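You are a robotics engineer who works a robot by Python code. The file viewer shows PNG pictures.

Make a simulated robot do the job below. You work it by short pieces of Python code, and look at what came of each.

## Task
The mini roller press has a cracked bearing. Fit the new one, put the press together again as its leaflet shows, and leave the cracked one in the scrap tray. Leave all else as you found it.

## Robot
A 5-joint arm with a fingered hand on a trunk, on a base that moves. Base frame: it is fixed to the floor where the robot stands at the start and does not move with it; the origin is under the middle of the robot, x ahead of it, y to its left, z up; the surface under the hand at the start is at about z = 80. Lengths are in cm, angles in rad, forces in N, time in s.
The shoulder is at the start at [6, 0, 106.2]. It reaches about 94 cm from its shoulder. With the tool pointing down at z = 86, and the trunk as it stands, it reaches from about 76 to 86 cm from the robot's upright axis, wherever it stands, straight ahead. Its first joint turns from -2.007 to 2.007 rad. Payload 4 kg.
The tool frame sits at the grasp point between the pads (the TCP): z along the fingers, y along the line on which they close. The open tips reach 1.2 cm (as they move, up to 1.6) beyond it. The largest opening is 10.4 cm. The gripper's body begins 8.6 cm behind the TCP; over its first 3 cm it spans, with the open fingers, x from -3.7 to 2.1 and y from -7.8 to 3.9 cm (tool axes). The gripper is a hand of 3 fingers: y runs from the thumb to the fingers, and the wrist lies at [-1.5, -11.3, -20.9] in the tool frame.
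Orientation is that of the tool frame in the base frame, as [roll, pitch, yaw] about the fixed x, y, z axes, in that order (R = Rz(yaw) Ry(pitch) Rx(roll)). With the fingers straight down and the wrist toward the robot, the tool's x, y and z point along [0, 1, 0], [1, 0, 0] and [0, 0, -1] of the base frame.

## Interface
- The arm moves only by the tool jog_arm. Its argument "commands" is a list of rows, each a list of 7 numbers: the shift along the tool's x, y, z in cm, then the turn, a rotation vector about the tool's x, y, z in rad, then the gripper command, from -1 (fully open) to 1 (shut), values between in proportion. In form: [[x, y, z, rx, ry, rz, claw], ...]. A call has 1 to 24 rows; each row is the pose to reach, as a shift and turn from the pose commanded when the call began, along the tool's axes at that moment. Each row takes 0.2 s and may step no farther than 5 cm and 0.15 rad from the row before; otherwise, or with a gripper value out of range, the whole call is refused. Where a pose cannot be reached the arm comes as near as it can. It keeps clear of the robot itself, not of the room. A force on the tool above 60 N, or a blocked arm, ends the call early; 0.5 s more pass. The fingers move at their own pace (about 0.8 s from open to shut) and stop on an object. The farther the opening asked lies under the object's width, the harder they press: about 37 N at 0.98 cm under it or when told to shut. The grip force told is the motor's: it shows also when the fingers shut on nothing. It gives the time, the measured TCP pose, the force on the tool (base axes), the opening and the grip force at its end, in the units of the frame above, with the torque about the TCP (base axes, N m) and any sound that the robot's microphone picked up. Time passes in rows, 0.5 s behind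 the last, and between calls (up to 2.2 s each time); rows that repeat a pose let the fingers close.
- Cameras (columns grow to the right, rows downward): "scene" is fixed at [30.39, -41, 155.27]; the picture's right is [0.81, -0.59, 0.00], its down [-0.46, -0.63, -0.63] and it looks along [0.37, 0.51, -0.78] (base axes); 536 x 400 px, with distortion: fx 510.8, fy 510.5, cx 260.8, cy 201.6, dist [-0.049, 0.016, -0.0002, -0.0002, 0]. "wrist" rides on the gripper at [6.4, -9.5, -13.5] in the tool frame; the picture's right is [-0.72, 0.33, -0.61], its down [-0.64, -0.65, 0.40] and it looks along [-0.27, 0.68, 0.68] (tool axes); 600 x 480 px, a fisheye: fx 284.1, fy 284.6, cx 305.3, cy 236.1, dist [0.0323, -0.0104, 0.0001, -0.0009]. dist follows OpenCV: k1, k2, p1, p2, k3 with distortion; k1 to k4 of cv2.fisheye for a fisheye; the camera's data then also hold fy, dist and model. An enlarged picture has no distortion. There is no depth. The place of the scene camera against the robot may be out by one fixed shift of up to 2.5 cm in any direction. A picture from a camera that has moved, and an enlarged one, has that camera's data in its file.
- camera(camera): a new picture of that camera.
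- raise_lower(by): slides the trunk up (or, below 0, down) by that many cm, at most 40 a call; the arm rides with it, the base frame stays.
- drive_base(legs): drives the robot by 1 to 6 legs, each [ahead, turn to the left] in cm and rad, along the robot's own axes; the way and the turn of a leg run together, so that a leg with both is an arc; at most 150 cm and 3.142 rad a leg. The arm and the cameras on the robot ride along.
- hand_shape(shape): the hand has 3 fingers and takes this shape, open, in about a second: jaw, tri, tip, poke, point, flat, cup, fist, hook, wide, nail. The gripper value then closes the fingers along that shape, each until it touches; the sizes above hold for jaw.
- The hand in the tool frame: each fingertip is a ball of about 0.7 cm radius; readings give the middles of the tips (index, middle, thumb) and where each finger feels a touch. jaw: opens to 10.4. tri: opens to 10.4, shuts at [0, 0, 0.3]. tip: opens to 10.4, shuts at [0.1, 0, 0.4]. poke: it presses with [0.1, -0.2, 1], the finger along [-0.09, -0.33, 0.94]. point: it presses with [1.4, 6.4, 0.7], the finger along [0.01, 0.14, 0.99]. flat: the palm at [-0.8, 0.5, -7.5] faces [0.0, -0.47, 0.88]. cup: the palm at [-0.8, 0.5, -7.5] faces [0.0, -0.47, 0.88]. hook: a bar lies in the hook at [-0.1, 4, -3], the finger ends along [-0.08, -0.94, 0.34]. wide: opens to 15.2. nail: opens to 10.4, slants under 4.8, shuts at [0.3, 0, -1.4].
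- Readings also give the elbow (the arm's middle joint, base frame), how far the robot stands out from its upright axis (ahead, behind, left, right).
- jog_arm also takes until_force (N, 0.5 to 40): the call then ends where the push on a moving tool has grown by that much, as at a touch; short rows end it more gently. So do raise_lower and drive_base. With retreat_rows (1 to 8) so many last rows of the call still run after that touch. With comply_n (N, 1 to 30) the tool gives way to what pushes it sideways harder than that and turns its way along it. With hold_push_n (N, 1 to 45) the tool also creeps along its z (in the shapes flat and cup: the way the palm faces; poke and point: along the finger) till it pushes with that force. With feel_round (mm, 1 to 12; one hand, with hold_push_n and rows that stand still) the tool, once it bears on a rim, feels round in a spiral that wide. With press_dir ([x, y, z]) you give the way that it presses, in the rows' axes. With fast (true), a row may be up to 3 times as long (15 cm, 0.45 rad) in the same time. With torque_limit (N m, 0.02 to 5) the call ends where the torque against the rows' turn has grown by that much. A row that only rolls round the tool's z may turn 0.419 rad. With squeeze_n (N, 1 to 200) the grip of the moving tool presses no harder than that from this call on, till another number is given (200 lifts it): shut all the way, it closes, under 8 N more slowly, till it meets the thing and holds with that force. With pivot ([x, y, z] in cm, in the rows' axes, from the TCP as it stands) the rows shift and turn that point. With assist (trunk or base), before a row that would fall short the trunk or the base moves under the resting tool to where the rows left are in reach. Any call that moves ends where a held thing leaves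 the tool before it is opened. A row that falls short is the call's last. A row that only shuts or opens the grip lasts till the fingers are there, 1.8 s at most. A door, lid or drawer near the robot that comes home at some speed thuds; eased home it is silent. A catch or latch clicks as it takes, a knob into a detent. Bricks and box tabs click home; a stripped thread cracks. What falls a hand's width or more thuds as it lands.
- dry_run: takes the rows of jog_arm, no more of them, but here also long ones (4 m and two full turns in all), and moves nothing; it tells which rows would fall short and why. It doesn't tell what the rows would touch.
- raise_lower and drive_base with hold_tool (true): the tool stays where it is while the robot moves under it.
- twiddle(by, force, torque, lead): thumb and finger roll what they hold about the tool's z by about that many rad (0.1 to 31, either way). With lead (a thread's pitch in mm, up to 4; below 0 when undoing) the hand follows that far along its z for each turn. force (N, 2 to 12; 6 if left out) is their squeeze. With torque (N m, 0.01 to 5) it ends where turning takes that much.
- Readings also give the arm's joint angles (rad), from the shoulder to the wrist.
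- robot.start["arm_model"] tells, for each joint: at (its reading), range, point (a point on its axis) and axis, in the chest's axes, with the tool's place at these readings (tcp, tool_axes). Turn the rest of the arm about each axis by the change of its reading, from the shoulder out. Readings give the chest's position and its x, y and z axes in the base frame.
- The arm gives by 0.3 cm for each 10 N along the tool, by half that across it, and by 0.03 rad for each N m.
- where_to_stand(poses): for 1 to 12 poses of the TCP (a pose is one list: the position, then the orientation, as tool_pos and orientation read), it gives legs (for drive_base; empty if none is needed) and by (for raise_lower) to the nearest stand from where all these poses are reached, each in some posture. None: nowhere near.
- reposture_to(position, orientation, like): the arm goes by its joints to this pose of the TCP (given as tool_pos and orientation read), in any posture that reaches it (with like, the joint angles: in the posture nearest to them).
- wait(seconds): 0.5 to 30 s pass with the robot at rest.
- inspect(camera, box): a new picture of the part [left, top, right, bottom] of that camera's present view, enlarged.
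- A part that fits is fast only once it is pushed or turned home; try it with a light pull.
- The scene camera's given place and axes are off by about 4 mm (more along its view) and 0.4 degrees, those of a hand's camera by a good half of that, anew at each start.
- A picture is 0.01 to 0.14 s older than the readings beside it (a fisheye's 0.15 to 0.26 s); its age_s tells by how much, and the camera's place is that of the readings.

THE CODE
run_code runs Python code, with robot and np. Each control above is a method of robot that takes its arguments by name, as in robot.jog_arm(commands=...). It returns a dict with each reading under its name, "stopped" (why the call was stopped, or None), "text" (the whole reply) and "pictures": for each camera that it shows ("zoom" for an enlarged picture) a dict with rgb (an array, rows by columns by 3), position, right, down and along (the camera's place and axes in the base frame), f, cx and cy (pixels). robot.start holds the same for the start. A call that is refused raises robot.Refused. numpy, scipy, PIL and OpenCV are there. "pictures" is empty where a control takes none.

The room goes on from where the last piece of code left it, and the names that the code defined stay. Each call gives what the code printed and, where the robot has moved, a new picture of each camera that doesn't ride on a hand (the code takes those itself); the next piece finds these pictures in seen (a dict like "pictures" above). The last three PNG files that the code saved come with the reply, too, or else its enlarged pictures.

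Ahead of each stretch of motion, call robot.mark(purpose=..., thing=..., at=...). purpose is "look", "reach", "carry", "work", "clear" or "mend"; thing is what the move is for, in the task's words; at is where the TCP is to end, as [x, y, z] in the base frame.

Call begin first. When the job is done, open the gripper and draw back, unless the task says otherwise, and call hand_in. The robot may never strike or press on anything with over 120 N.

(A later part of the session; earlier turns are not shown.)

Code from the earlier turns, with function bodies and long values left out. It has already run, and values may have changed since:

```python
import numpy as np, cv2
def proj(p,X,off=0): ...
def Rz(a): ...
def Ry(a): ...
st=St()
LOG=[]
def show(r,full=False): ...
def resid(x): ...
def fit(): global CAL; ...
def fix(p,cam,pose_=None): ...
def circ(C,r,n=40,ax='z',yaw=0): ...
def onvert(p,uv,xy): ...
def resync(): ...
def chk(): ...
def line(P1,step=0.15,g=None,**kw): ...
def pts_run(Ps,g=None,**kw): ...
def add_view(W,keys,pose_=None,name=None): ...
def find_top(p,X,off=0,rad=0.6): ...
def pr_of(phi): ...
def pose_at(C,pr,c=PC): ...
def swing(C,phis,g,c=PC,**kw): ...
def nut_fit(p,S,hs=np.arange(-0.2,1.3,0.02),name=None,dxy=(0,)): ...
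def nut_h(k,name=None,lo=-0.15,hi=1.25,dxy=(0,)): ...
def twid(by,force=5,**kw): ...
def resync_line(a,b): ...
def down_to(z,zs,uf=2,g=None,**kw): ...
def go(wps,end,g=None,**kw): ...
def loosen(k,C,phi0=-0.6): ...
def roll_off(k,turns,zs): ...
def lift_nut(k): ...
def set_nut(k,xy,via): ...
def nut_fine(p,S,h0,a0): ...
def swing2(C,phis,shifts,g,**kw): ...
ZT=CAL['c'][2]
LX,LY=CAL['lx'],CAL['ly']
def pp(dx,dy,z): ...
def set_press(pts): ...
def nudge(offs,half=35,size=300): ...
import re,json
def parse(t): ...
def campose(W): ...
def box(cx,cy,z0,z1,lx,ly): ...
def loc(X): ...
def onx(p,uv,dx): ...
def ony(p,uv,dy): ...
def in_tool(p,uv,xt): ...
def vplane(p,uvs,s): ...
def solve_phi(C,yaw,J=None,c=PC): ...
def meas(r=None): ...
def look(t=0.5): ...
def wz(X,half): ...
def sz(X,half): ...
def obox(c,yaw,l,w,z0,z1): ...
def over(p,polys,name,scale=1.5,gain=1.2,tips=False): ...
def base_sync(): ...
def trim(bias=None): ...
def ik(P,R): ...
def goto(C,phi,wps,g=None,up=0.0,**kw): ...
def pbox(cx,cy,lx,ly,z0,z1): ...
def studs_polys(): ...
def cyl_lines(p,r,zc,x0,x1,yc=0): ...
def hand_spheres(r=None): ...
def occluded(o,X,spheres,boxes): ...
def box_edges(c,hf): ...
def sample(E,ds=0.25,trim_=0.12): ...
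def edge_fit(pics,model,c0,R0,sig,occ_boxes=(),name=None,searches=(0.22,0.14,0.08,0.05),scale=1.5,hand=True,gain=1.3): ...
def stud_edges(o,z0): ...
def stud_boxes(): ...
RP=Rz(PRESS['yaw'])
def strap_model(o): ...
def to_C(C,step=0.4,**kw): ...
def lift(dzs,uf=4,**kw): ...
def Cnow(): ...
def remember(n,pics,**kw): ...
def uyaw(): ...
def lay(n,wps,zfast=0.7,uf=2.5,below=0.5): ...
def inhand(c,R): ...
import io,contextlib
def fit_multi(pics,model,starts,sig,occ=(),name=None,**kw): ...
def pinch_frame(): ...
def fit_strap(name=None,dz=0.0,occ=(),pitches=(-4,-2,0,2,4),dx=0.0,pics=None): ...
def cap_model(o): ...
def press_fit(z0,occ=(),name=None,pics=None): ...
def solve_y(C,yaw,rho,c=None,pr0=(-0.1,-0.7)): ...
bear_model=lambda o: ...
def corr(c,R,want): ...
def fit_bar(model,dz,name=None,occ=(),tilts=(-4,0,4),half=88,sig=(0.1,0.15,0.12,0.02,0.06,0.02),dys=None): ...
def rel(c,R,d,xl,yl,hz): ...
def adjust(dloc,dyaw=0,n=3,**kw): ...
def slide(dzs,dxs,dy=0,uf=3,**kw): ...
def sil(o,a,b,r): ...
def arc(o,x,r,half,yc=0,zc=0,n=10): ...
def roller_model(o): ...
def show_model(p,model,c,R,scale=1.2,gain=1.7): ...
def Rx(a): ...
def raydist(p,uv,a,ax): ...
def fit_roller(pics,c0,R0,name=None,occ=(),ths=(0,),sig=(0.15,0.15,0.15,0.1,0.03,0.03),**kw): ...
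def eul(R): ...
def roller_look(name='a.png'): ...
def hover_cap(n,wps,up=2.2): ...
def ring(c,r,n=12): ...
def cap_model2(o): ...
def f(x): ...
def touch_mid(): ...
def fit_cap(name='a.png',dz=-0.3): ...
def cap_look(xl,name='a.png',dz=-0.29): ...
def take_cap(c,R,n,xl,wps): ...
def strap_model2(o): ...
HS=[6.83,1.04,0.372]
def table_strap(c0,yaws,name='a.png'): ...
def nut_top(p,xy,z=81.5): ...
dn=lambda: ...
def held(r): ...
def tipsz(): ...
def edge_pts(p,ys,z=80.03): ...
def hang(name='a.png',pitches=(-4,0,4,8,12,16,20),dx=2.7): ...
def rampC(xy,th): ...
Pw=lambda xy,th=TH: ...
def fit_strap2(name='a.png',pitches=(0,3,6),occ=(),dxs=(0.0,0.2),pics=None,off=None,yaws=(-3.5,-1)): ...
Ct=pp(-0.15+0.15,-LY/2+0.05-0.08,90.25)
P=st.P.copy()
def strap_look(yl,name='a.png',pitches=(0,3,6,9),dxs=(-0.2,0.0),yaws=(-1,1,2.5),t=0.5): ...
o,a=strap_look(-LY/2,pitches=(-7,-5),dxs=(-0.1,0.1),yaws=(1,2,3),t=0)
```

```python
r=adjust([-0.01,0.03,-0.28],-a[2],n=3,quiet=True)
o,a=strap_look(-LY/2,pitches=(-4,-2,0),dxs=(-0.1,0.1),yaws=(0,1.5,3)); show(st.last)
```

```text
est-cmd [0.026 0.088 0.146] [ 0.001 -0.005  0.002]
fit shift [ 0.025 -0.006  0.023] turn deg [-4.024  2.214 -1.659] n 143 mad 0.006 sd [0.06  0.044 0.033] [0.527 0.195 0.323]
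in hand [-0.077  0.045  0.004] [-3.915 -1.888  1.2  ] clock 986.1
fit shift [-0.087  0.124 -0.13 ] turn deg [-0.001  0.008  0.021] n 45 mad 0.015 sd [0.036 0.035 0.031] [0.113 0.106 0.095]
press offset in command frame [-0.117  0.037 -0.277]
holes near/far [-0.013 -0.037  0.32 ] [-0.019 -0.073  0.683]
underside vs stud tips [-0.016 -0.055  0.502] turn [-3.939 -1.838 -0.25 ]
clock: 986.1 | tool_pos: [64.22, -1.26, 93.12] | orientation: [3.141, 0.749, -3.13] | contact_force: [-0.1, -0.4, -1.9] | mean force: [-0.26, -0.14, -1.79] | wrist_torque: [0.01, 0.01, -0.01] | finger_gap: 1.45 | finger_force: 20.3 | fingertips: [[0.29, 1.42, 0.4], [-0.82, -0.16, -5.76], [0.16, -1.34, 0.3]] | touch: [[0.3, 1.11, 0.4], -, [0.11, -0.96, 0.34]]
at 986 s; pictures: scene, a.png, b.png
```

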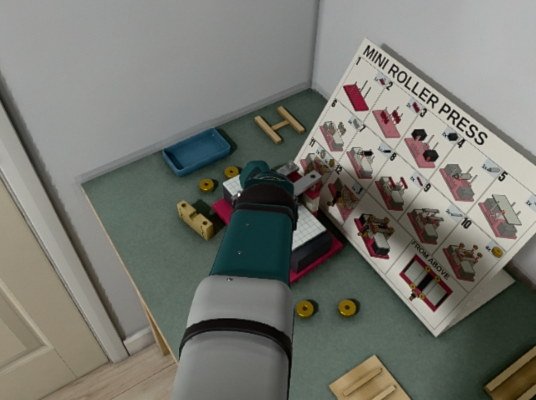

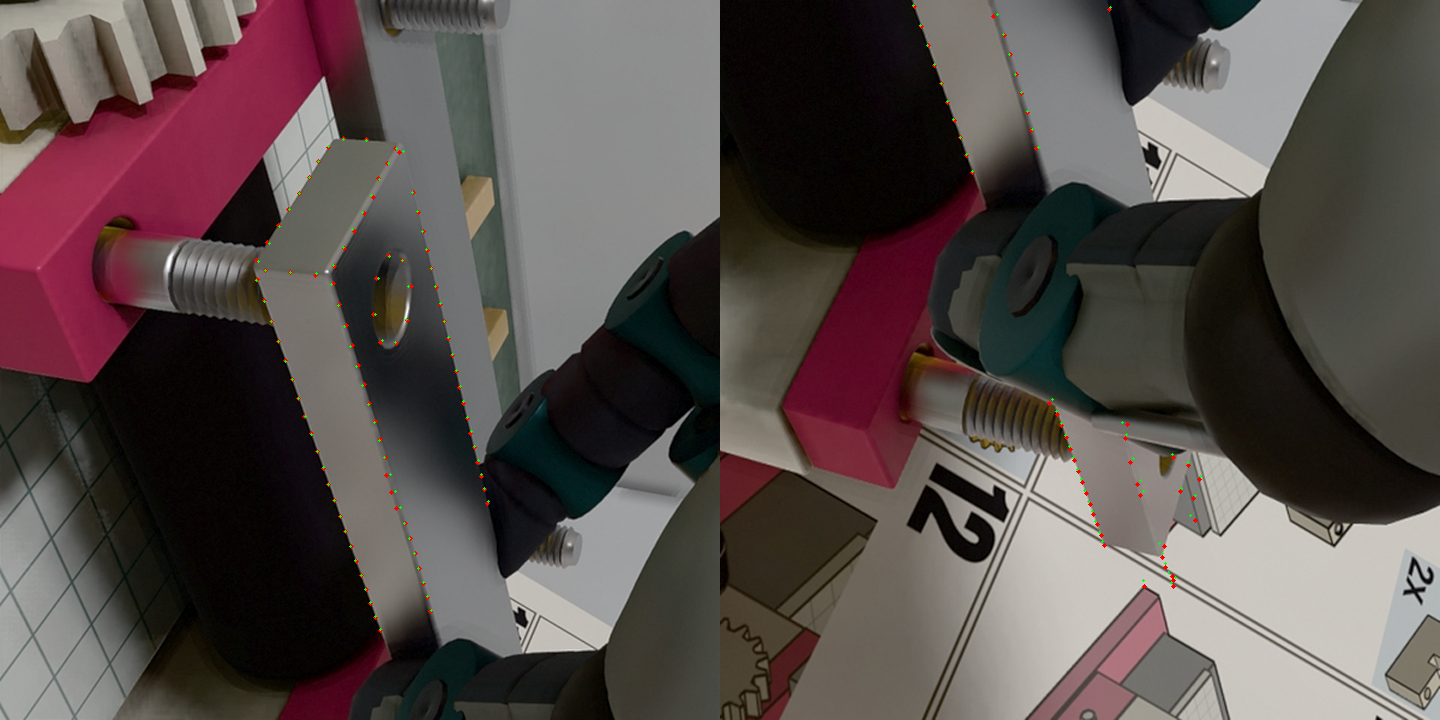

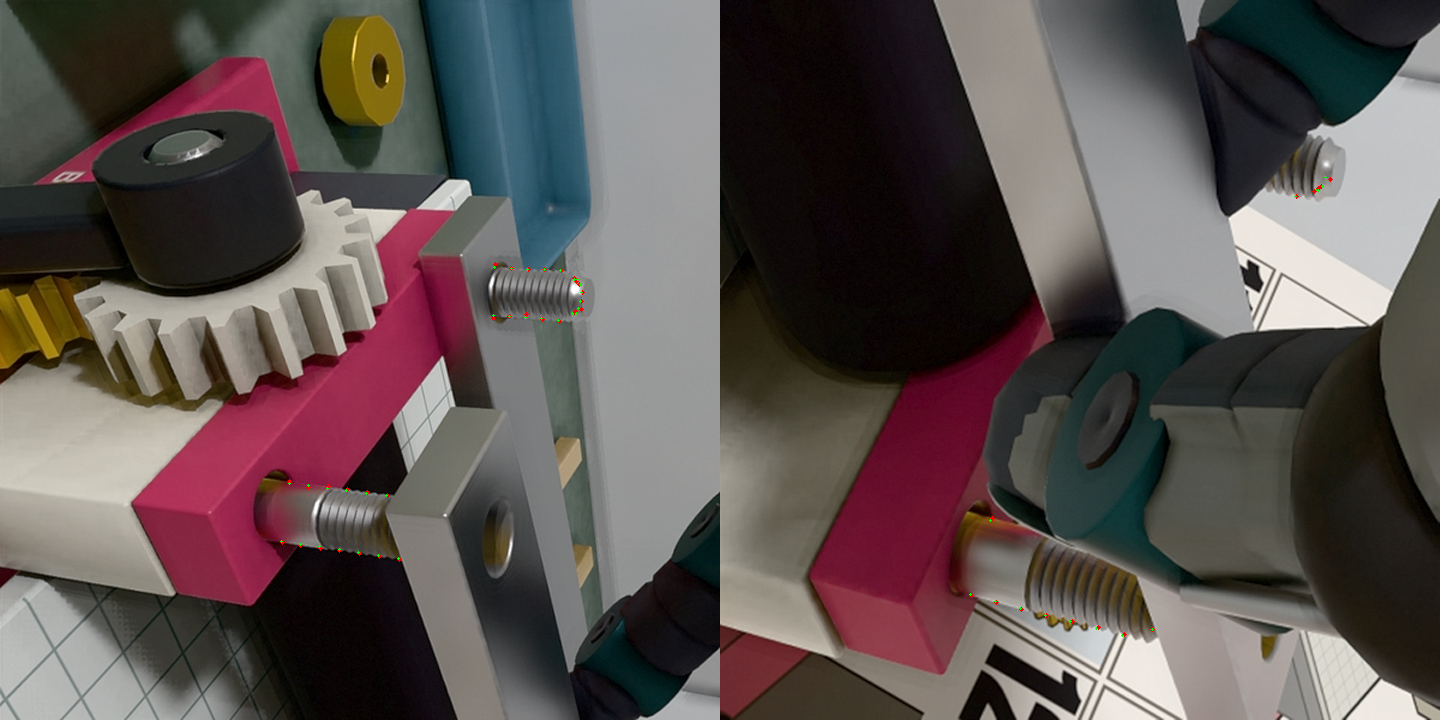

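```python
def edge_strength(p,E,c,R):
    g=cv2.GaussianBlur(np.sqrt(p['rgb'].astype(np.float32)),(0,0),0.9); gx=cv2.Sobel(g,cv2.CV_32F,1,0); gy=cv2.Sobel(g,cv2.CV_32F,0,1); out=[]
    for a_,b_ in E:
        uv=proj(p,np.linspace(a_,b_,14)@R.T+c); t=uv[-1]-uv[0]; n=np.array([-t[1],t[0]])/np.linalg.norm(t); best=0
        for k in (-2,-1,0,1,2):
            q=(uv+k*n).astype(np.float32); v=cv2.remap(gx,q[None,:,0],q[None,:,1],cv2.INTER_LINEAR)[0]*n[0]+cv2.remap(gy,q[None,:,0],q[None,:,1],cv2.INTER_LINEAR)[0]*n[1]
            best=max(best,np.percentile(np.linalg.norm(v,axis=1),25))
        out.append(best)
    return out
def fit_strap3(name='a.png',pitch=-2,yaws=np.arange(-2,5.1,1.0)):
    Cc,F=pinch_frame(); pics=[wz(Cc+F@[-4.7,0,0],70),wz(Cc+F@[3.3,0,0],48)]; L_,W_,T_=HS; cand=[]
    EF=[(np.array([L_,-W_,-T_+0.08]),np.array([L_,-W_,T_-0.08])),(np.array([L_,-W_+0.1,T_]),np.array([L_,0.4,T_]))]
    for y in yaws:
        for dx in (-0.25,0.0):
            buf=io.StringIO()
            with contextlib.redirect_stdout(buf): c,R=edge_fit(pics,strap_model2,Cc+F@[dx,0.08,0],F@Rz(np.radians(y))@Ry(np.radians(pitch))@Rx(-0.04),[0.2,0.06,0.15,0.05,0.03,0.025],stud_boxes(),searches=(0.22,0.15,0.1,0.06,0.05))
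            t=buf.getvalue(); n=int(re.search(r' n (\d+)',t).group(1)); mad=float(re.search(r'mad ([\d.]+)',t).group(1)); es=edge_strength(pics[1],EF,c,R)
            cand.append((n/(0.02+mad)*(0.6+min(es[0],2)+0.5*min(es[1],2)),n,mad,np.round(es,1),c,R))
    cand.sort(key=lambda t:-t[0])
    for s_,n,mad,es,c,R in cand[:3]: print(int(s_),n,mad,es,*inhand(c,R))
    c,R=cand[0][4:]
    with contextlib.redirect_stdout(io.StringIO()): c,R=edge_fit(pics,strap_model2,c,R,[0.2,0.06,0.15,0.05,0.03,0.025],stud_boxes(),name=name,scale=1.2,searches=(0.06,0.05))
    return c,R
def strap_look(yl,pitch=-2,t=0.5,**kw):
    W=look(t); c,R=fit_strap3(pitch=pitch,**kw)
    d,pics=press_fit(90.1,occ=[(c,R,np.array(HS)),(pp(-8.1,0,88.2),RP,np.array([1.3,2.1,2.1])),(pp(0,LY/2,90.3),RP,np.array(HS))])
    if abs(d[2]-0.07)>0.08: d[2]=0.07
    st.d=d; st.holes=[RP.T@(c+R@[s_*LX/2,0,-HS[2]]-(pp(s_*LX/2,yl,ZT)+d)) for s_ in (-1,1)]; print('holes near/far',*st.holes)
    return rel(c,R,d,0,yl,HS[2])
o,a=strap_look(-LY/2,t=0)
```

```text
est-cmd [0.026 0.088 0.146] [ 0.001 -0.005  0.002]
19028 148 0.008 [6.3 3.6] [-0.148  0.11  -0.063] [-3.904 -0.861  2.35 ]
18900 147 0.008 [6.6 3.3] [-0.165  0.109 -0.058] [-3.936 -0.806  2.548]
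18900 147 0.008 [9.1 3.2] [-0.144  0.12  -0.065] [-3.894 -0.849  2.487]
fit shift [-0.108  0.1   -0.116] turn deg [-0.007  0.004  0.013] n 42 mad 0.017 sd [0.038 0.038 0.035] [0.113 0.108 0.096]
press offset in command frame [-0.137  0.013 -0.262]
holes near/far [-0.05  -0.038  0.145] [-0.053  0.157  0.297]
underside vs stud tips [-0.052  0.06   0.221] turn [-3.882 -0.809  0.963]
at 986 s; pictures: a.png
```

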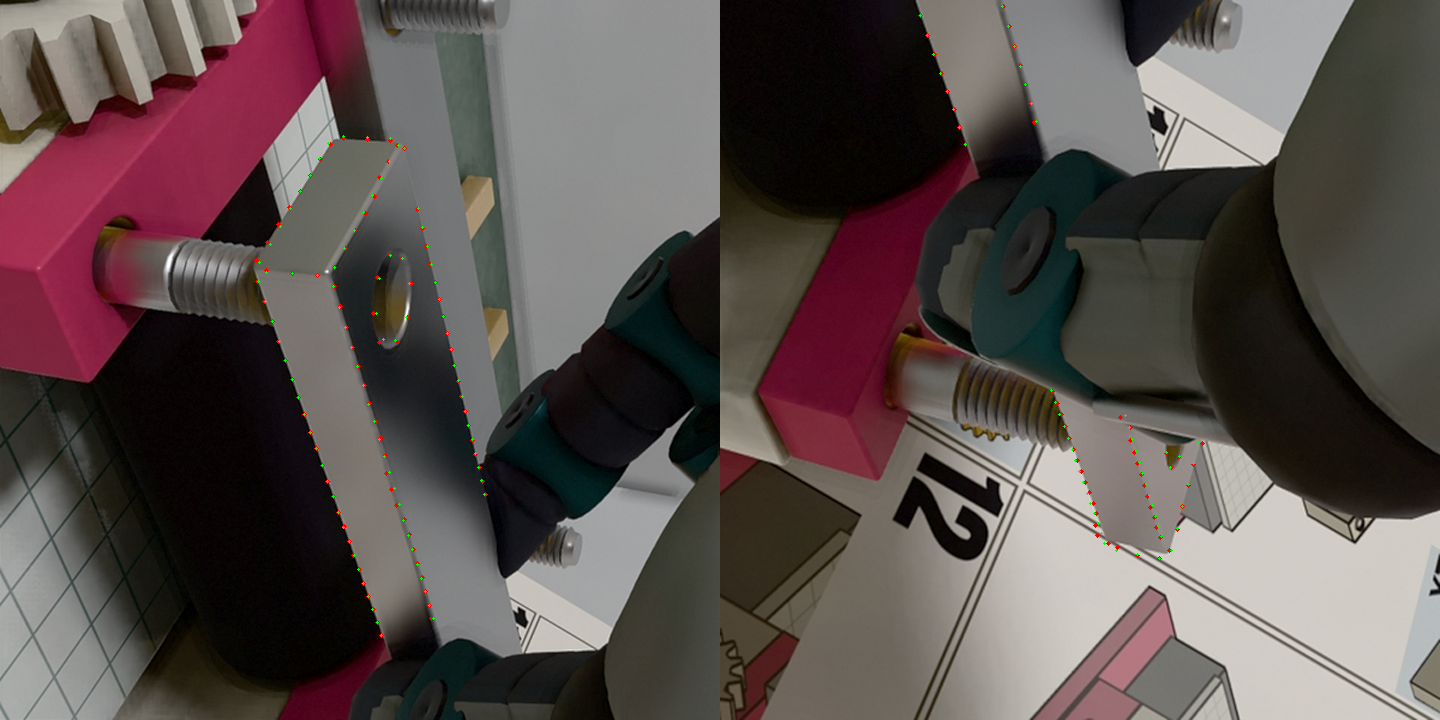

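```python
r=adjust([0.06,-0.03,-0.05],-1.1,n=2,quiet=True)
dzs=[0.1,0.2,0.32,0.44,0.56,0.7]
r=slide(dzs,[0.0]*len(dzs),uf=4)
o,a=strap_look(-LY/2,pitch=0); show(st.last)
```

```text
clock: 988.8 | tool_pos: [64.54, -1.46, 92.45] | orientation: [3.137, 0.711, 3.122] | contact_force: [-1.1, 1.8, -0.9] | wrist_torque: [0.11, -0.06, -0.33] | finger_gap: 1.46 | finger_force: 20.4 | fingertips: [[1.11, 1.48, 0.51], [-0.82, -0.16, -5.76], [0.55, -1.35, 0.28]] | touch: [[1.08, 1.26, 0.44], -, [0.62, -0.89, 0.4]] | joints allow a turn about the tool's z of: [0.0, 0.0]
went down 0.7000000000000028
est-cmd [ 0.166 -0.054  0.02 ] [-0.     0.001 -0.002]
3000 79 0.017 [0.1 1.4] [0.101 0.06  0.011] [-0.836  0.234 -3.104]
2111 83 0.019 [0.3 0.1] [-0.454  0.117  0.118] [-1.689 -0.475  5.686]
2089 88 0.018 [0.1 0.4] [-0.383  0.08   0.024] [-1.774 -0.522 -3.578]
fit shift [-0.058 -0.002  0.037] turn deg [ 0.001  0.003 -0.001] n 32 mad 0.012 sd [0.045 0.053 0.039] [0.114 0.114 0.097]
press offset in command frame [-0.222  0.058  0.017]
holes near/far [ 0.368  0.514 -0.527] [ 0.305 -0.679 -0.552]
underside vs stud tips [ 0.337 -0.082 -0.539] turn [-0.588  0.158 -6.074]
clock: 989.4 | tool_pos: [64.53, -1.41, 92.26] | orientation: [-3.141, 0.712, 3.13] | contact_force: [-0.2, -0.4, -1.1] | mean force: [-0.34, -1.03, -1.53] | wrist_torque: [-0.04, 0.0, -0.11] | finger_gap: 1.49 | finger_force: 19.5 | fingertips: [[0.41, 1.47, 0.42], [-0.82, -0.16, -5.76], [0.31, -1.41, 0.26]] | touch: [[0.5, 1.07, 0.34], -, [0.17, -0.98, 0.37]]
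at 992 s; pictures: scene, a.png
```

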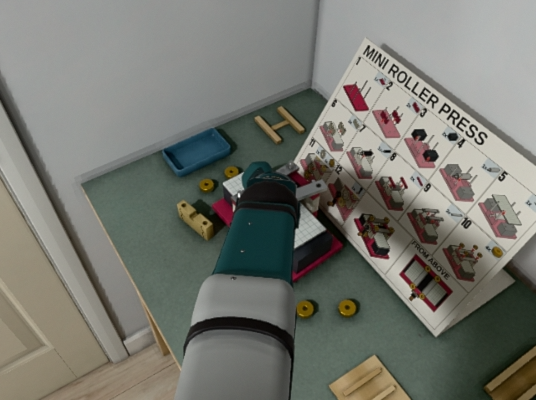

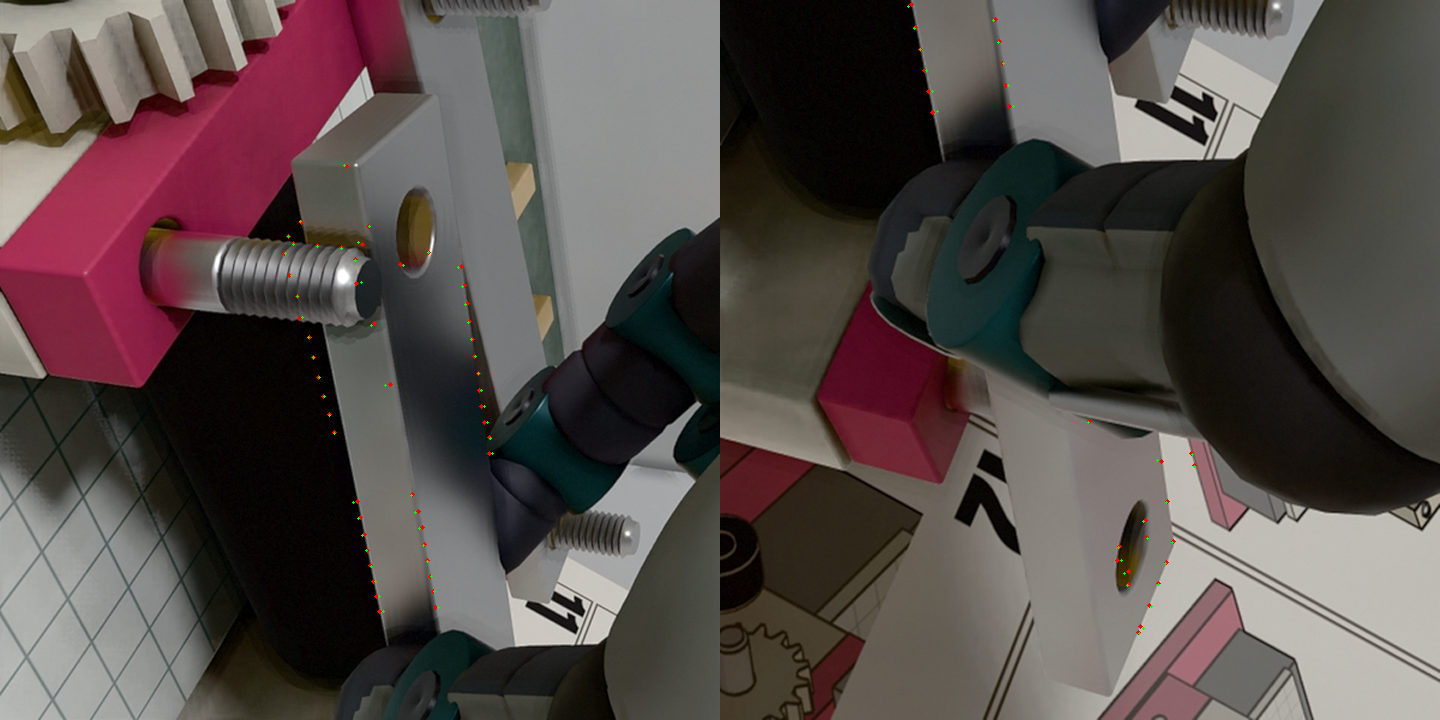

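```python
W=look(0); show(st.last)
Cc,F=pinch_frame(); pics=[wz(Cc+F@[-4.2,1,0],75),wz(Cc+F@[3.5,-0.8,0],55)]
c,R=fit_multi(pics,strap_model2,[(Cc+F@[dx,0.08,-0.1],F@Rz(np.radians(y))@Ry(np.radians(p_))) for y in (-14,-12,-10) for dx in (-0.4,0) for p_ in (-1,2)],[0.3,0.08,0.15,0.05,0.03,0.04],stud_boxes(),name='a.png',scale=1.2,searches=(0.35,0.25,0.15,0.08,0.05))
print(*inhand(c,R)); print([RP.T@(c+R@[s_*LX/2,0,-HS[2]]-(pp(s_*LX/2,-LY/2,ZT)+st.d)) for s_ in (-1,1)])
for t in LOG[-3:]: print(t,'\n')
```

```text
est-cmd [ 0.156 -0.037  0.012] [-0.     0.001 -0.002]
clock: 989.4 | tool_pos: [64.53, -1.41, 92.26] | orientation: [-3.141, 0.712, 3.13] | contact_force: [-0.2, -0.4, -1.1] | mean force: [-0.34, -1.03, -1.53] | wrist_torque: [-0.04, 0.0, -0.11] | finger_gap: 1.49 | finger_force: 19.5 | fingertips: [[0.41, 1.47, 0.42], [-0.82, -0.16, -5.76], [0.31, -1.41, 0.26]] | touch: [[0.5, 1.07, 0.34], -, [0.17, -0.98, 0.37]]
fit shift [-0.078 -0.001 -0.103] turn deg [ 1.521 -1.409 -1.804] n 150 mad 0.007 sd [0.043 0.058 0.033] [0.515 0.211 0.366]
[-0.075  0.092 -0.205] [  1.324  -2.538 -11.789]
[array([ 0.336,  1.41 , -0.996]), array([-0.037, -1.428, -0.527])]
clock: 988.8
tool_pos: [64.54, -1.46, 92.45]
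orientation: [3.137, 0.711, 3.122]
contact_force: [-1.1, 1.8, -0.9]
wrist_torque: [0.11, -0.06, -0.33]
finger_gap: 1.46
finger_force: 20.4
shape: tip
fingertips: [[1.11, 1.48, 0.51], [-0.82, -0.16, -5.76], [0.55, -1.35, 0.28]]
touch: [[1.08, 1.26, 0.44], -, [0.62, -0.89, 0.4]]
joint angles: [-0.504, 0.918, 0.0, 1.182, 0.0, 0.119, -0.96]
elbow: [30.22, -36.85, 123.64]
joints allow a turn about the tool's z of: [0.0, 0.0]
trunk travel left (down, up): [-57.5, 41.5]
robot x, y, heading: [5.46, -60.94, 0.34]
stands out: [77.1, 28.6, 42.2, 32.6]
chest position: [5.12, -60.75, 106.24]
chest axes: [[0.9436, 0.331, -0.0001], [-0.331, 0.9436, -0.0004], [0.0, 0.0004, 1.0]] 

clock: 989.4
tool_pos: [64.53, -1.41, 92.26]
orientation: [-3.141, 0.712, 3.13]
contact_force: [-0.2, -0.4, -1.1]
mean force: [-0.34, -1.03, -1.53]
wrist_torque: [-0.04, 0.0, -0.11]
finger_gap: 1.49
finger_force: 19.5
shape: tip
fingertips: [[0.41, 1.47, 0.42], [-0.82, -0.16, -5.76], [0.31, -1.41, 0.26]]
touch: [[0.5, 1.07, 0.34], -, [0.17, -0.98, 0.37]]
joint angles: [-0.506, 0.916, 0.0, 1.185, 0.0, 0.117, -0.962]
elbow: [30.22, -36.85, 123.64]
trunk travel left (down, up): [-57.5, 41.5]
robot x, y, heading: [5.46, -60.94, 0.34]
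stands out: [77.3, 28.6, 42.3, 32.6]
chest position: [5.14, -60.76, 106.23]
chest axes: [[0.9436, 0.331, -0.0002], [-0.331, 0.9436, -0.0002], [0.0001, 0.0003, 1.0]] 

clock: 989.4
tool_pos: [64.53, -1.41, 92.26]
orientation: [-3.141, 0.712, 3.13]
contact_force: [-0.2, -0.4, -1.1]
mean force: [-0.34, -1.03, -1.53]
wrist_torque: [-0.04, 0.0, -0.11]
finger_gap: 1.49
finger_force: 19.5
shape: tip
fingertips: [[0.41, 1.47, 0.42], [-0.82, -0.16, -5.76], [0.31, -1.41, 0.26]]
touch: [[0.5, 1.07, 0.34], -, [0.17, -0.98, 0.37]]
joint angles: [-0.506, 0.916, 0.0, 1.185, 0.0, 0.117, -0.962]
elbow: [30.22, -36.85, 123.64]
trunk travel left (down, up): [-57.5, 41.5]
robot x, y, heading: [5.46, -60.94, 0.34]
stands out: [77.3, 28.6, 42.3, 32.6]
chest position: [5.14, -60.76, 106.23]
chest axes: [[0.9436, 0.331, -0.0002], [-0.331, 0.9436, -0.0002], [0.0001, 0.0003, 1.0]]
at 995 s; pictures: a.png
```

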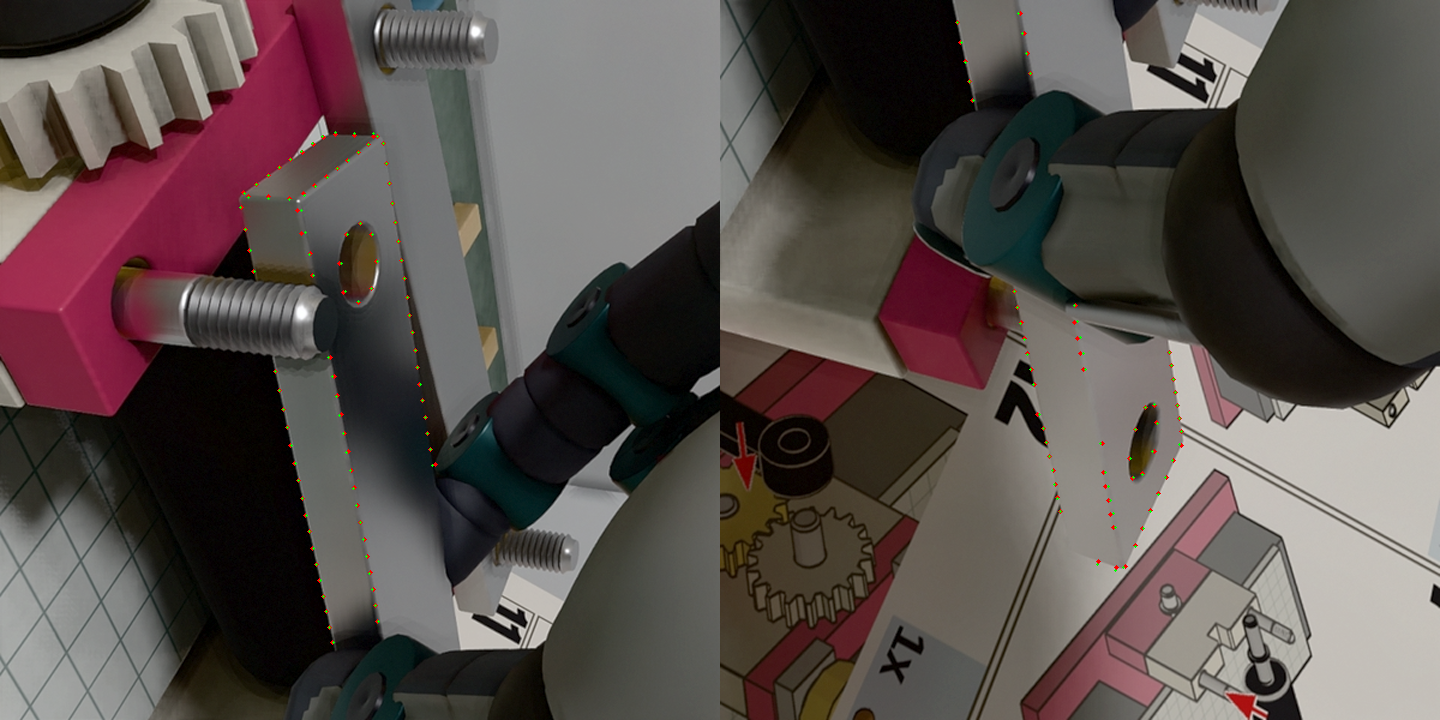

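```python
robot.mark(purpose='mend',thing='steel strap',at=list(st.P+[0,0,1.5]))
r=pts_run([st.P]*2,g=1.0,squeeze_n=11)
r=lift([0.15,0.35,0.55,0.75,0.95,1.15,1.35,1.5,1.6],uf=5)
W=look(1.0); show(st.last)
Cc,F=pinch_frame(); pics=[wz(Cc+F@[-4.2,0.5,0],80),wz(Cc+F@[3.5,-0.4,0],55)]
c,R=fit_multi(pics,strap_model2,[(Cc+F@[-0.05,0.08,-0.15],F@Rz(np.radians(y))@Ry(np.radians(p_))) for y in (-12,-9,-6,-3,0,3) for p_ in (-3,1,5)],[0.3,0.08,0.15,0.05,0.03,0.04],stud_boxes(),name='a.png',scale=1.2,searches=(0.35,0.25,0.15,0.08,0.05))
print(*inhand(c,R)); print([RP.T@(c+R@[s_*LX/2,0,-HS[2]]-(pp(s_*LX/2,-LY/2,ZT)+st.d)) for s_ in (-1,1)])
```

```text
clock: 995.6 | tool_pos: [64.33, -1.29, 92.4] | orientation: [-3.139, 0.714, 3.134] | contact_force: [0.5, 0.0, -1.2] | mean force: [0.06, -0.19, -1.77] | wrist_torque: [-0.01, 0.03, 0.03] | finger_gap: 1.52 | finger_force: 11.6 | fingertips: [[0.0, 1.42, 0.23], [-0.82, -0.16, -5.76], [0.45, -1.55, 0.35]] | touch: [[0.06, 0.95, 0.28], -, [0.21, -0.99, 0.4]] | joints allow a turn about the tool's z of: [0.0, 0.0]
clock: 997.7 | tool_pos: [64.45, -1.31, 93.87] | orientation: [3.141, 0.713, 3.131] | contact_force: [-0.7, -1.2, -1.4] | wrist_torque: [0.02, -0.02, 0.03] | finger_gap: 1.57 | finger_force: 11.0 | fingertips: [[0.0, 1.42, 0.23], [-0.82, -0.16, -5.76], [0.11, -1.61, 0.36]] | touch: [[0.11, 1.0, 0.32], -, [-0.01, -0.98, 0.31]] | joints allow a turn about the tool's z of: [0.0, 0.0]
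est-cmd [-0.007  0.054  0.045] [-0.     0.001  0.   ]
clock: 998.7 | tool_pos: [64.43, -1.33, 93.88] | orientation: [3.141, 0.713, 3.131] | contact_force: [0.6, 0.3, -1.6] | mean force: [-0.31, 0.02, -1.8] | wrist_torque: [-0.03, 0.04, -0.03] | finger_gap: 1.57 | finger_force: 11.2 | fingertips: [[0.0, 1.42, 0.23], [-0.82, -0.16, -5.76], [0.11, -1.61, 0.36]] | touch: [[0.15, 0.99, 0.35], -, [-0.03, -0.97, 0.34]]
fit shift [0.229 0.032 0.158] turn deg [ 1.306 -1.369  1.116] n 162 mad 0.009 sd [0.045 0.057 0.034] [0.519 0.204 0.322]
[0.173 0.077 0.02 ] [ 0.93  -4.458 -7.845]
[array([0.361, 1.088, 0.667]), array([ 0.137, -0.972,  1.528])]
at 999 s; pictures: scene, a.png
```

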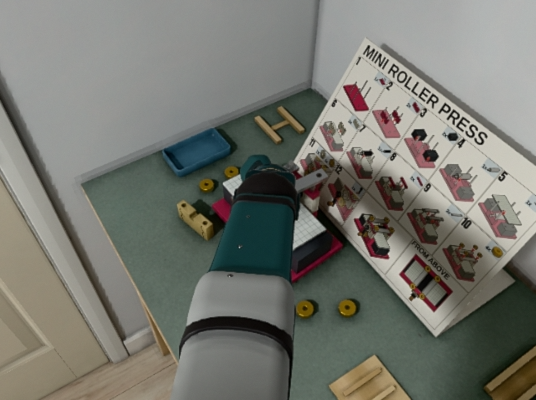

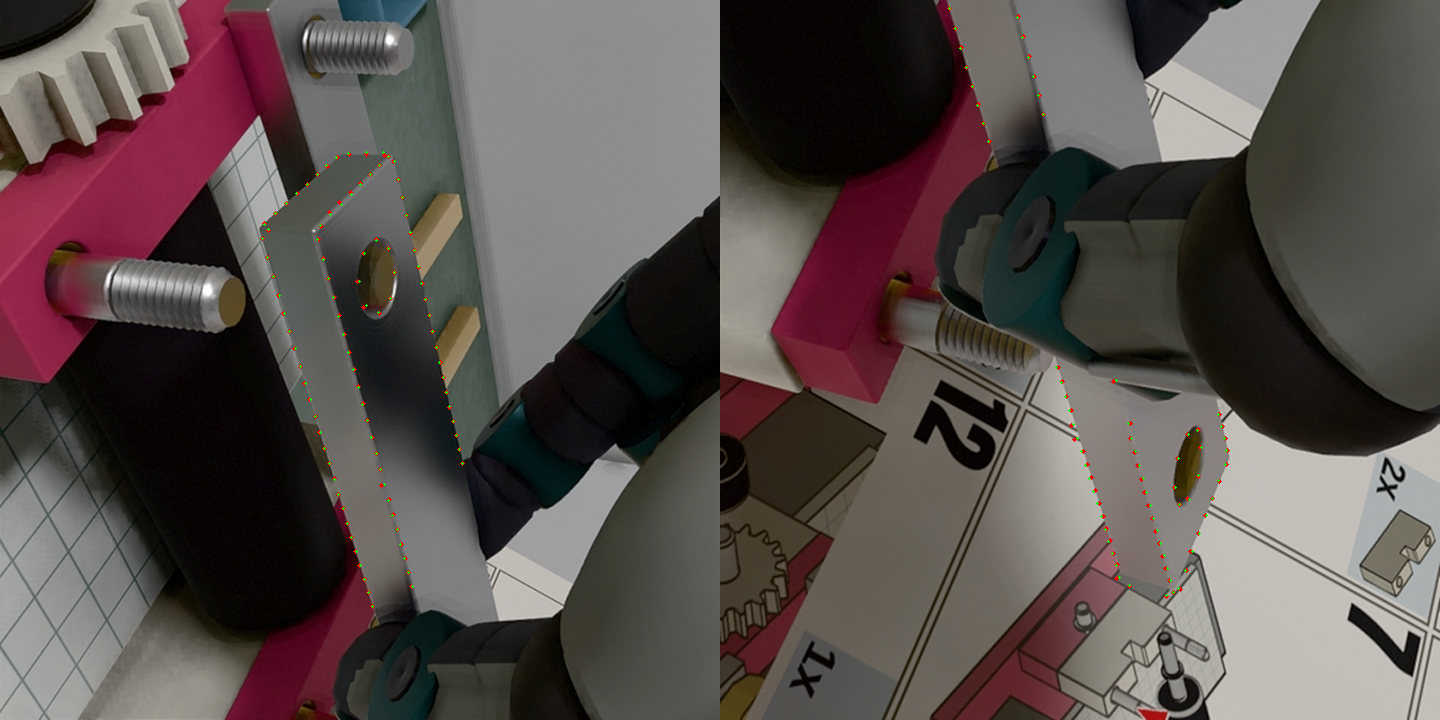

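```python
def wide_fit(yaws,pitches=(-5,-2),name='a.png'):
    Cc,F=pinch_frame(); pics=[wz(Cc+F@[-4.4,0.3,0],76),wz(Cc+F@[3.4,-0.3,0],52)]
    c,R=fit_multi(pics,strap_model2,[(Cc+F@[0.1,0.08,-0.03],F@Rz(np.radians(y))@Ry(np.radians(p_))) for y in yaws for p_ in pitches],[0.3,0.08,0.15,0.05,0.03,0.04],stud_boxes(),name=name,scale=1.2,searches=(0.3,0.2,0.12,0.08,0.05))
    print(*inhand(c,R),st.last['fingertips'],st.last['clock']); return c,R
W=look(1.5); c,R=wide_fit((-8,-6,-4,-2,0))
W=look(2.0); c,R=wide_fit((-8,-6,-4,-2,0))
```

```text
est-cmd [-0.007  0.05   0.045] [-0.     0.001  0.   ]
fit shift [0.085 0.011 0.045] turn deg [ 1.132  0.519 -1.903] n 158 mad 0.008 sd [0.047 0.056 0.036] [0.523 0.212 0.331]
[0.181 0.083 0.022] [ 0.978 -4.541 -7.849] [[0.0, 1.42, 0.23], [-0.82, -0.16, -5.76], [0.11, -1.61, 0.36]] 1000.2
est-cmd [-0.008  0.051  0.044] [-0.     0.001  0.   ]
fit shift [0.19  0.037 0.095] turn deg [-2.077 -0.074 -2.565] n 155 mad 0.009 sd [0.058 0.052 0.039] [0.58  0.213 0.299]
[0.281 0.117 0.082] [-1.964 -5.073 -2.654] [[0.0, 1.42, 0.23], [-0.82, -0.16, -5.76], [-0.11, -1.57, 0.27]] 1002.2
at 1002 s; pictures: scene, a.png
```

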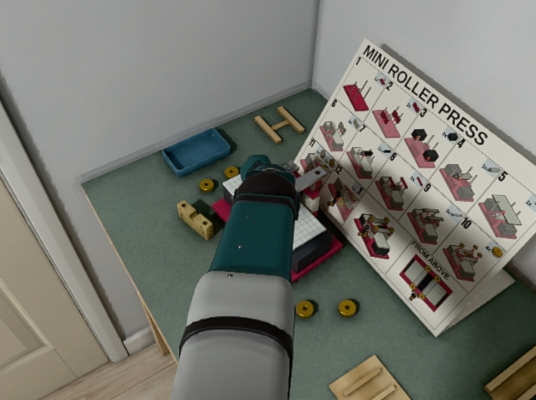

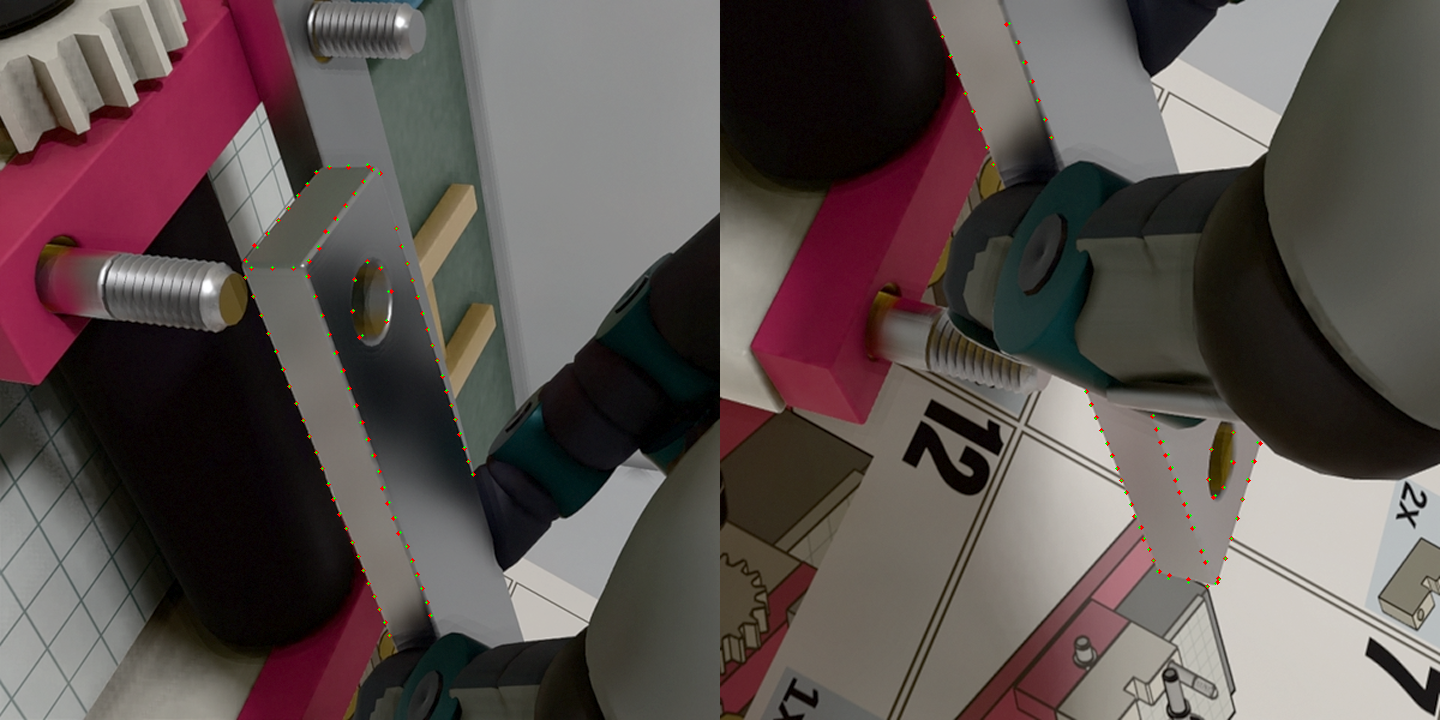

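```python
def fit_strap3(name='a.png',pitches=(-2,),yaws=np.arange(-9,4.1,1.5),dxs=(0.0,0.25),dz=0.0):
    Cc,F=pinch_frame(); pics=[wz(Cc+F@[-4.6,0.2,-0.2],76),wz(Cc+F@[3.4,-0.2,0.2],52)]; L_,W_,T_=HS; cand=[]
    EF=[(np.array([L_,-W_,-T_+0.08]),np.array([L_,-W_,T_-0.08])),(np.array([L_,-W_+0.1,T_]),np.array([L_,0.4,T_]))]
    for y in yaws:
      for pt in pitches:
        for dx in dxs:
            buf=io.StringIO()
            with contextlib.redirect_stdout(buf): c,R=edge_fit(pics,strap_model2,Cc+F@[dx,0.08,dz],F@Rz(np.radians(y))@Ry(np.radians(pt))@Rx(-0.02),[0.2,0.06,0.15,0.05,0.03,0.025],stud_boxes(),searches=(0.25,0.15,0.1,0.06,0.05))
            t=buf.getvalue(); n=int(re.search(r' n (\d+)',t).group(1)); mad=float(re.search(r'mad ([\d.]+)',t).group(1)); es=edge_strength(pics[1],EF,c,R)
            cand.append((n*n/150/(0.02+mad)*(1.5+min(es[0],1.5)+0.5*min(es[1],1.5)),n,mad,np.round(es,1),c,R))
    cand.sort(key=lambda t:-t[0])
    for s_,n,mad,es,c,R in cand[:2]: print('  ',int(s_),n,mad,es,*inhand(c,R))
    c,R=cand[0][4:]; st.fitn=cand[0][1]
    with contextlib.redirect_stdout(io.StringIO()): c,R=edge_fit(pics,strap_model2,c,R,[0.2,0.06,0.15,0.05,0.03,0.025],stud_boxes(),name=name,scale=1.2,searches=(0.06,0.05))
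    return c,R
def strap_look(yl,t=0.5,**kw):
    W=look(t); c,R=fit_strap3(**kw)
    with contextlib.redirect_stdout(io.StringIO()): d,pics=press_fit(90.1,occ=[(c,R,np.array(HS)),(pp(-8.1,0,88.2),RP,np.array([1.3,2.1,2.1])),(pp(0,LY/2,90.3),RP,np.array(HS))])
    if abs(d[2]-0.06)>0.08: d[2]=0.06
    st.d=d; st.holes=[RP.T@(c+R@[s_*LX/2,0,-HS[2]]-(pp(s_*LX/2,yl,ZT)+d)) for s_ in (-1,1)]; st.ih=inhand(c,R)
    print('holes near/far',*st.holes,'d',d,'tips x',[f[0] for f in st.last['fingertips']][::2],'F',st.last.get('mean force'),st.last['clock'])
    return rel(c,R,d,0,yl,HS[2])
robot.mark(purpose='carry',thing='steel strap',at=list(Ct))
r=adjust([-0.45,-0.25,0.3],2.4,n=5,quiet=True)
o,a=strap_look(-LY/2,pitches=(-11,-8),dxs=(0.2,))
```

```text
est-cmd [0.044 0.07  0.098] [-0.  0. -0.]
   22687 165 0.01 [10.6  6.9] [0.129 0.102 0.031] [ 0.784 -7.577 -7.372]
   22218 164 0.01 [1.5 6.5] [0.153 0.116 0.022] [ 0.838 -7.719 -7.639]
holes near/far [0.005 0.587 0.714] [-0.204 -0.97   2.211] d [-0.111  0.06   0.027] tips x [-0.01, 0.11] F [-0.42, -0.25, -1.51] 1004.2
underside vs stud tips [-0.099 -0.191  1.463] turn [ 0.971 -7.727 -7.895]
at 1004 s; pictures: scene, a.png
```

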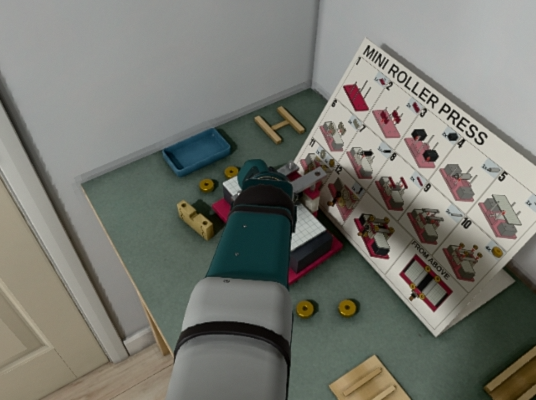

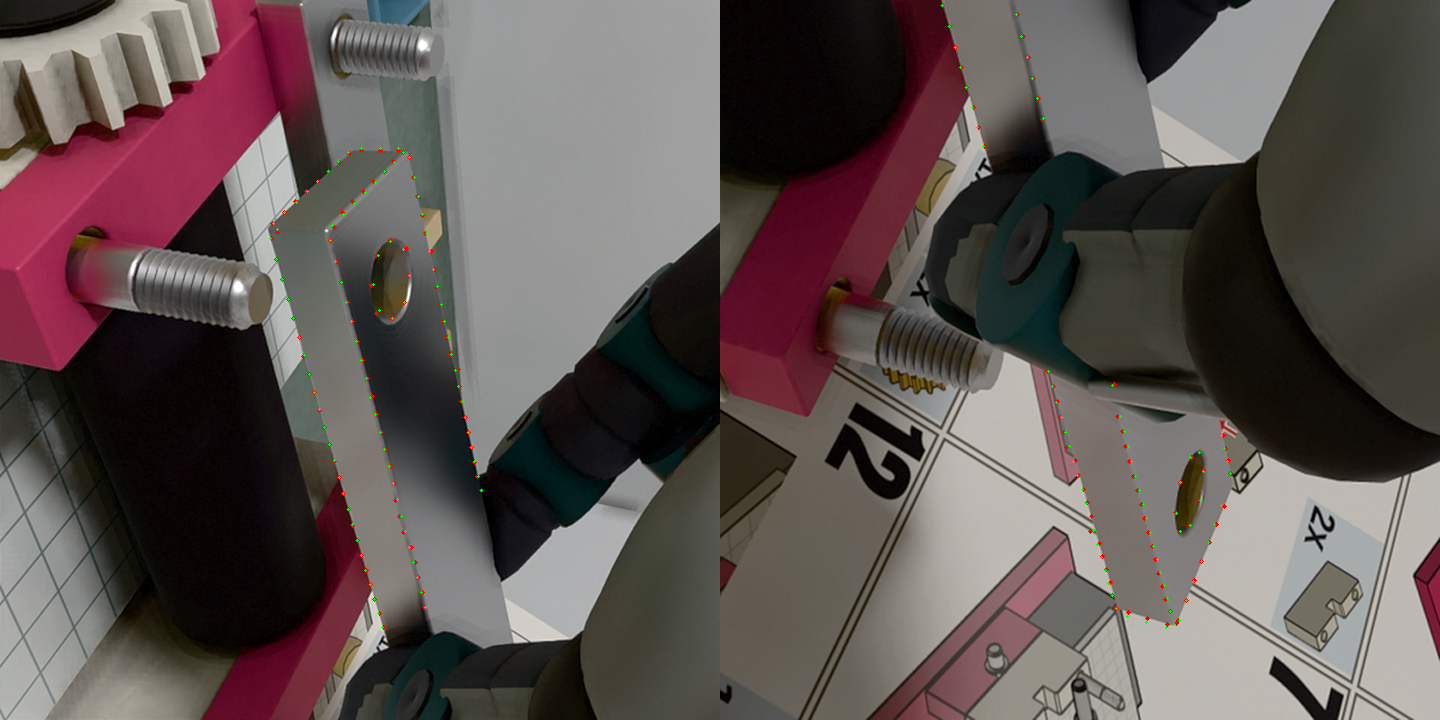

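```python
def shift(dl,n=2,**kw):
    P=st.P.copy(); P1=P+RP@np.array(dl,float); r=pts_run([P+(P1-P)*(i+1)/n for i in range(n)],quiet=True,**kw)
    if r['stopped']: resync_line(P,P1); print('stopped',r['stopped'])
    return r
def relook(t=0.4):
    return strap_look(-LY/2,t=max(t,0.5),pitches=(st.ih[1][1],st.ih[1][1]+2.5),dxs=(0.2,),yaws=np.arange(-9,1.1,1.5))
for it in range(3):
    hn=st.holes[0]
    if hn[2]<-0.12: print('near hole is on'); break
    if hn[2]>0.3: r=shift([0.03-hn[0],0.02-hn[1],0.15-hn[2]],n=3)
    else:
        P=st.P.copy(); P1=P+RP@np.array([0.03-hn[0],0.02-hn[1],0]); dz=max(hn[2],0)+0.3
        r=pts_run([P1,P1-[0,0,0.03],P1-[0,0,dz/2],P1-[0,0,dz]],quiet=True)
    if not held(r): print('lost?'); show(r); break
    o,a=relook()
    if st.fitn<120: print('poor fit'); break
```

```text
est-cmd [0.01  0.051 0.069] [-0.001 -0.002  0.004]
   24014 164 0.008 [2.4 8.2] [0.139 0.119 0.017] [ 0.947 -7.744 -8.034]
   24014 164 0.008 [3.7 8. ] [0.13  0.111 0.021] [ 0.881 -7.693 -7.949]
holes near/far [-0.035  0.084  0.074] [-0.264 -1.594  1.588] d [-0.066  0.057  0.054] tips x [-0.01, 0.11] F [-0.31, 0.21, -1.56] 1005.5
underside vs stud tips [-0.149 -0.755  0.831] turn [ 1.146 -7.836 -8.509]
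est-cmd [0.034 0.109 0.108] [-0.001 -0.001  0.003]
   23143 161 0.008 [1.6 4.6] [0.167 0.07  0.044] [ 0.243 -5.23  -5.503]
   20859 162 0.009 [1.2 6.4] [0.178 0.072 0.042] [ 0.255 -5.297 -5.648]
holes near/far [ 0.008 -0.215  0.001] [-0.107 -1.435  1.045] d [-0.068  0.049  0.06 ] tips x [0.01, 0.03] F [-0.1, -0.04, -1.1] 1007.2
underside vs stud tips [-0.05  -0.825  0.523] turn [ 0.271 -5.337 -6.207]
est-cmd [0.008 0.059 0.159] [ 0.    -0.003  0.003]
   8987 148 0.008 [0.1 0.2] [0.    0.15  0.007] [-1.372 -6.639 -4.127]
   8940 148 0.01 [0.1 0.4] [-0.115  0.158 -0.009] [-1.558 -5.678 -2.707]
holes near/far [-0.173 -0.074 -0.422] [-0.281 -0.926  0.88 ] d [-0.06  -0.001  0.06 ] tips x [0.04, 0.01] F [-0.02, -0.31, -2.05] 1012.2
underside vs stud tips [-0.227 -0.5    0.229] turn [-1.265 -6.588 -4.418]
at 1015 s; pictures: scene, a.png
```

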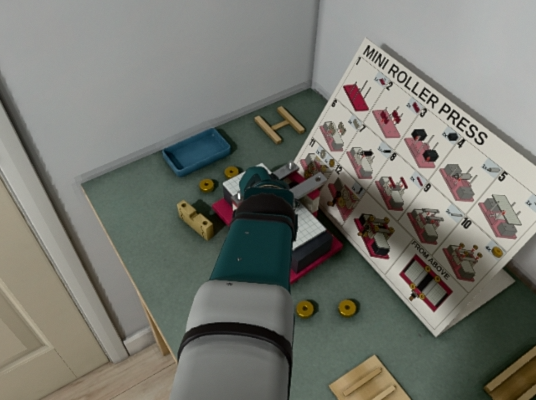

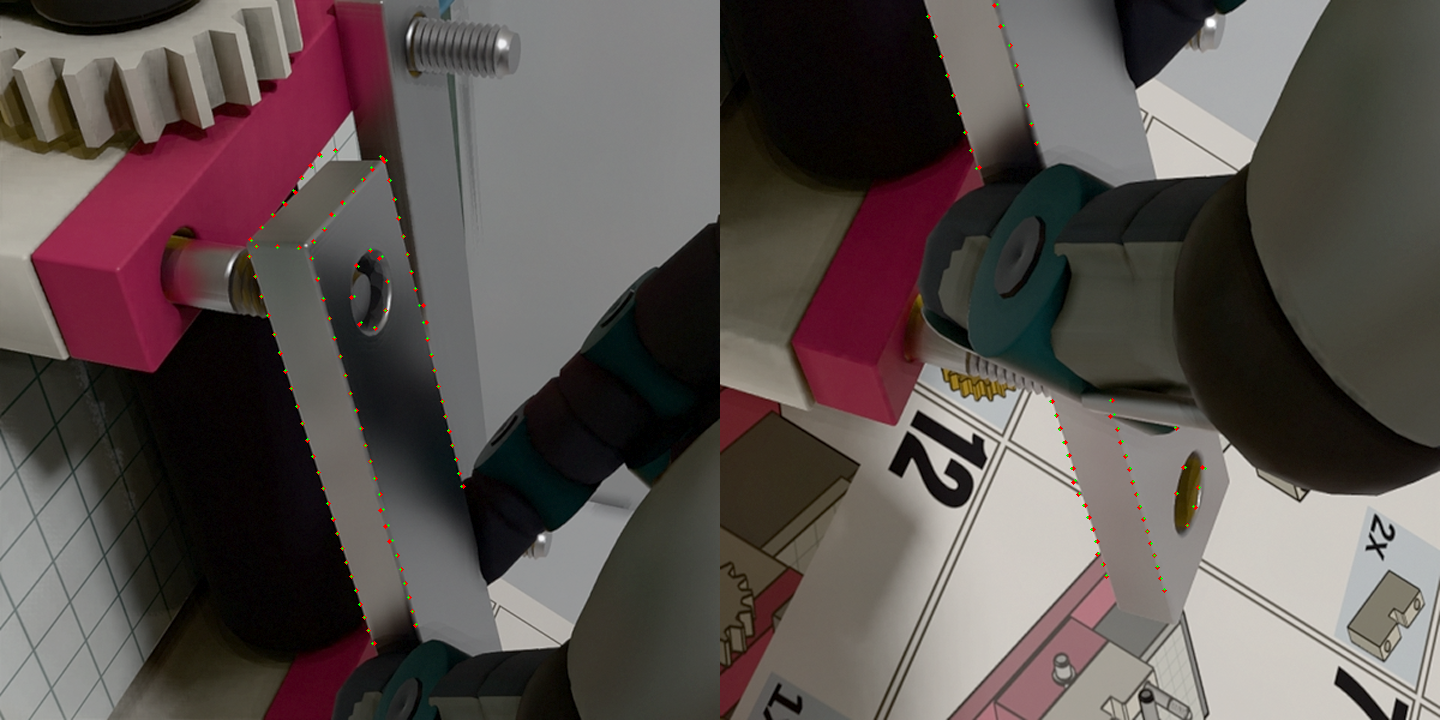

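```python
r=shift([0.02,0.55,-0.25],n=5,until_force=5); show(r)
def relook2(p0):
    return strap_look(-LY/2,t=0.5,pitches=(p0,p0+2.5),dxs=(0.05,0.2),yaws=np.arange(-3,3.1,1.5))
o,a=relook2(-6)
```

```text
clock: 1018.6 | tool_pos: [63.86, -1.41, 92.75] | orientation: [-3.141, 0.782, -3.109] | contact_force: [0.2, -0.3, -1.4] | wrist_torque: [-0.03, 0.05, 0.05] | finger_gap: 1.44 | finger_force: 11.1 | fingertips: [[0.04, 1.42, 0.38], [-0.82, -0.16, -5.76], [-0.13, -1.65, 0.31]] | touch: [[0.05, 0.98, 0.4], -, [-0.09, -0.97, 0.27]] | joints allow a turn about the tool's z of: [0.0, 0.0]
est-cmd [-0.102  0.082  0.039] [-0.     0.001  0.001]
   24003 158 0.006 [7.4 7.4] [0.18  0.071 0.064] [-1.854 -6.036 -0.96 ]
   23400 156 0.006 [7.9 6. ] [0.172 0.064 0.067] [-1.901 -6.044 -1.002]
holes near/far [-0.019  0.077 -0.681] [-0.088 -0.185  0.531] d [-0.137  0.023  0.06 ] tips x [0.04, -0.13] F [0.83, -0.98, -1.54] 1019.2
underside vs stud tips [-0.053 -0.054 -0.075] turn [-1.893 -6.149 -1.432]
at 1022 s; pictures: scene, a.png
```

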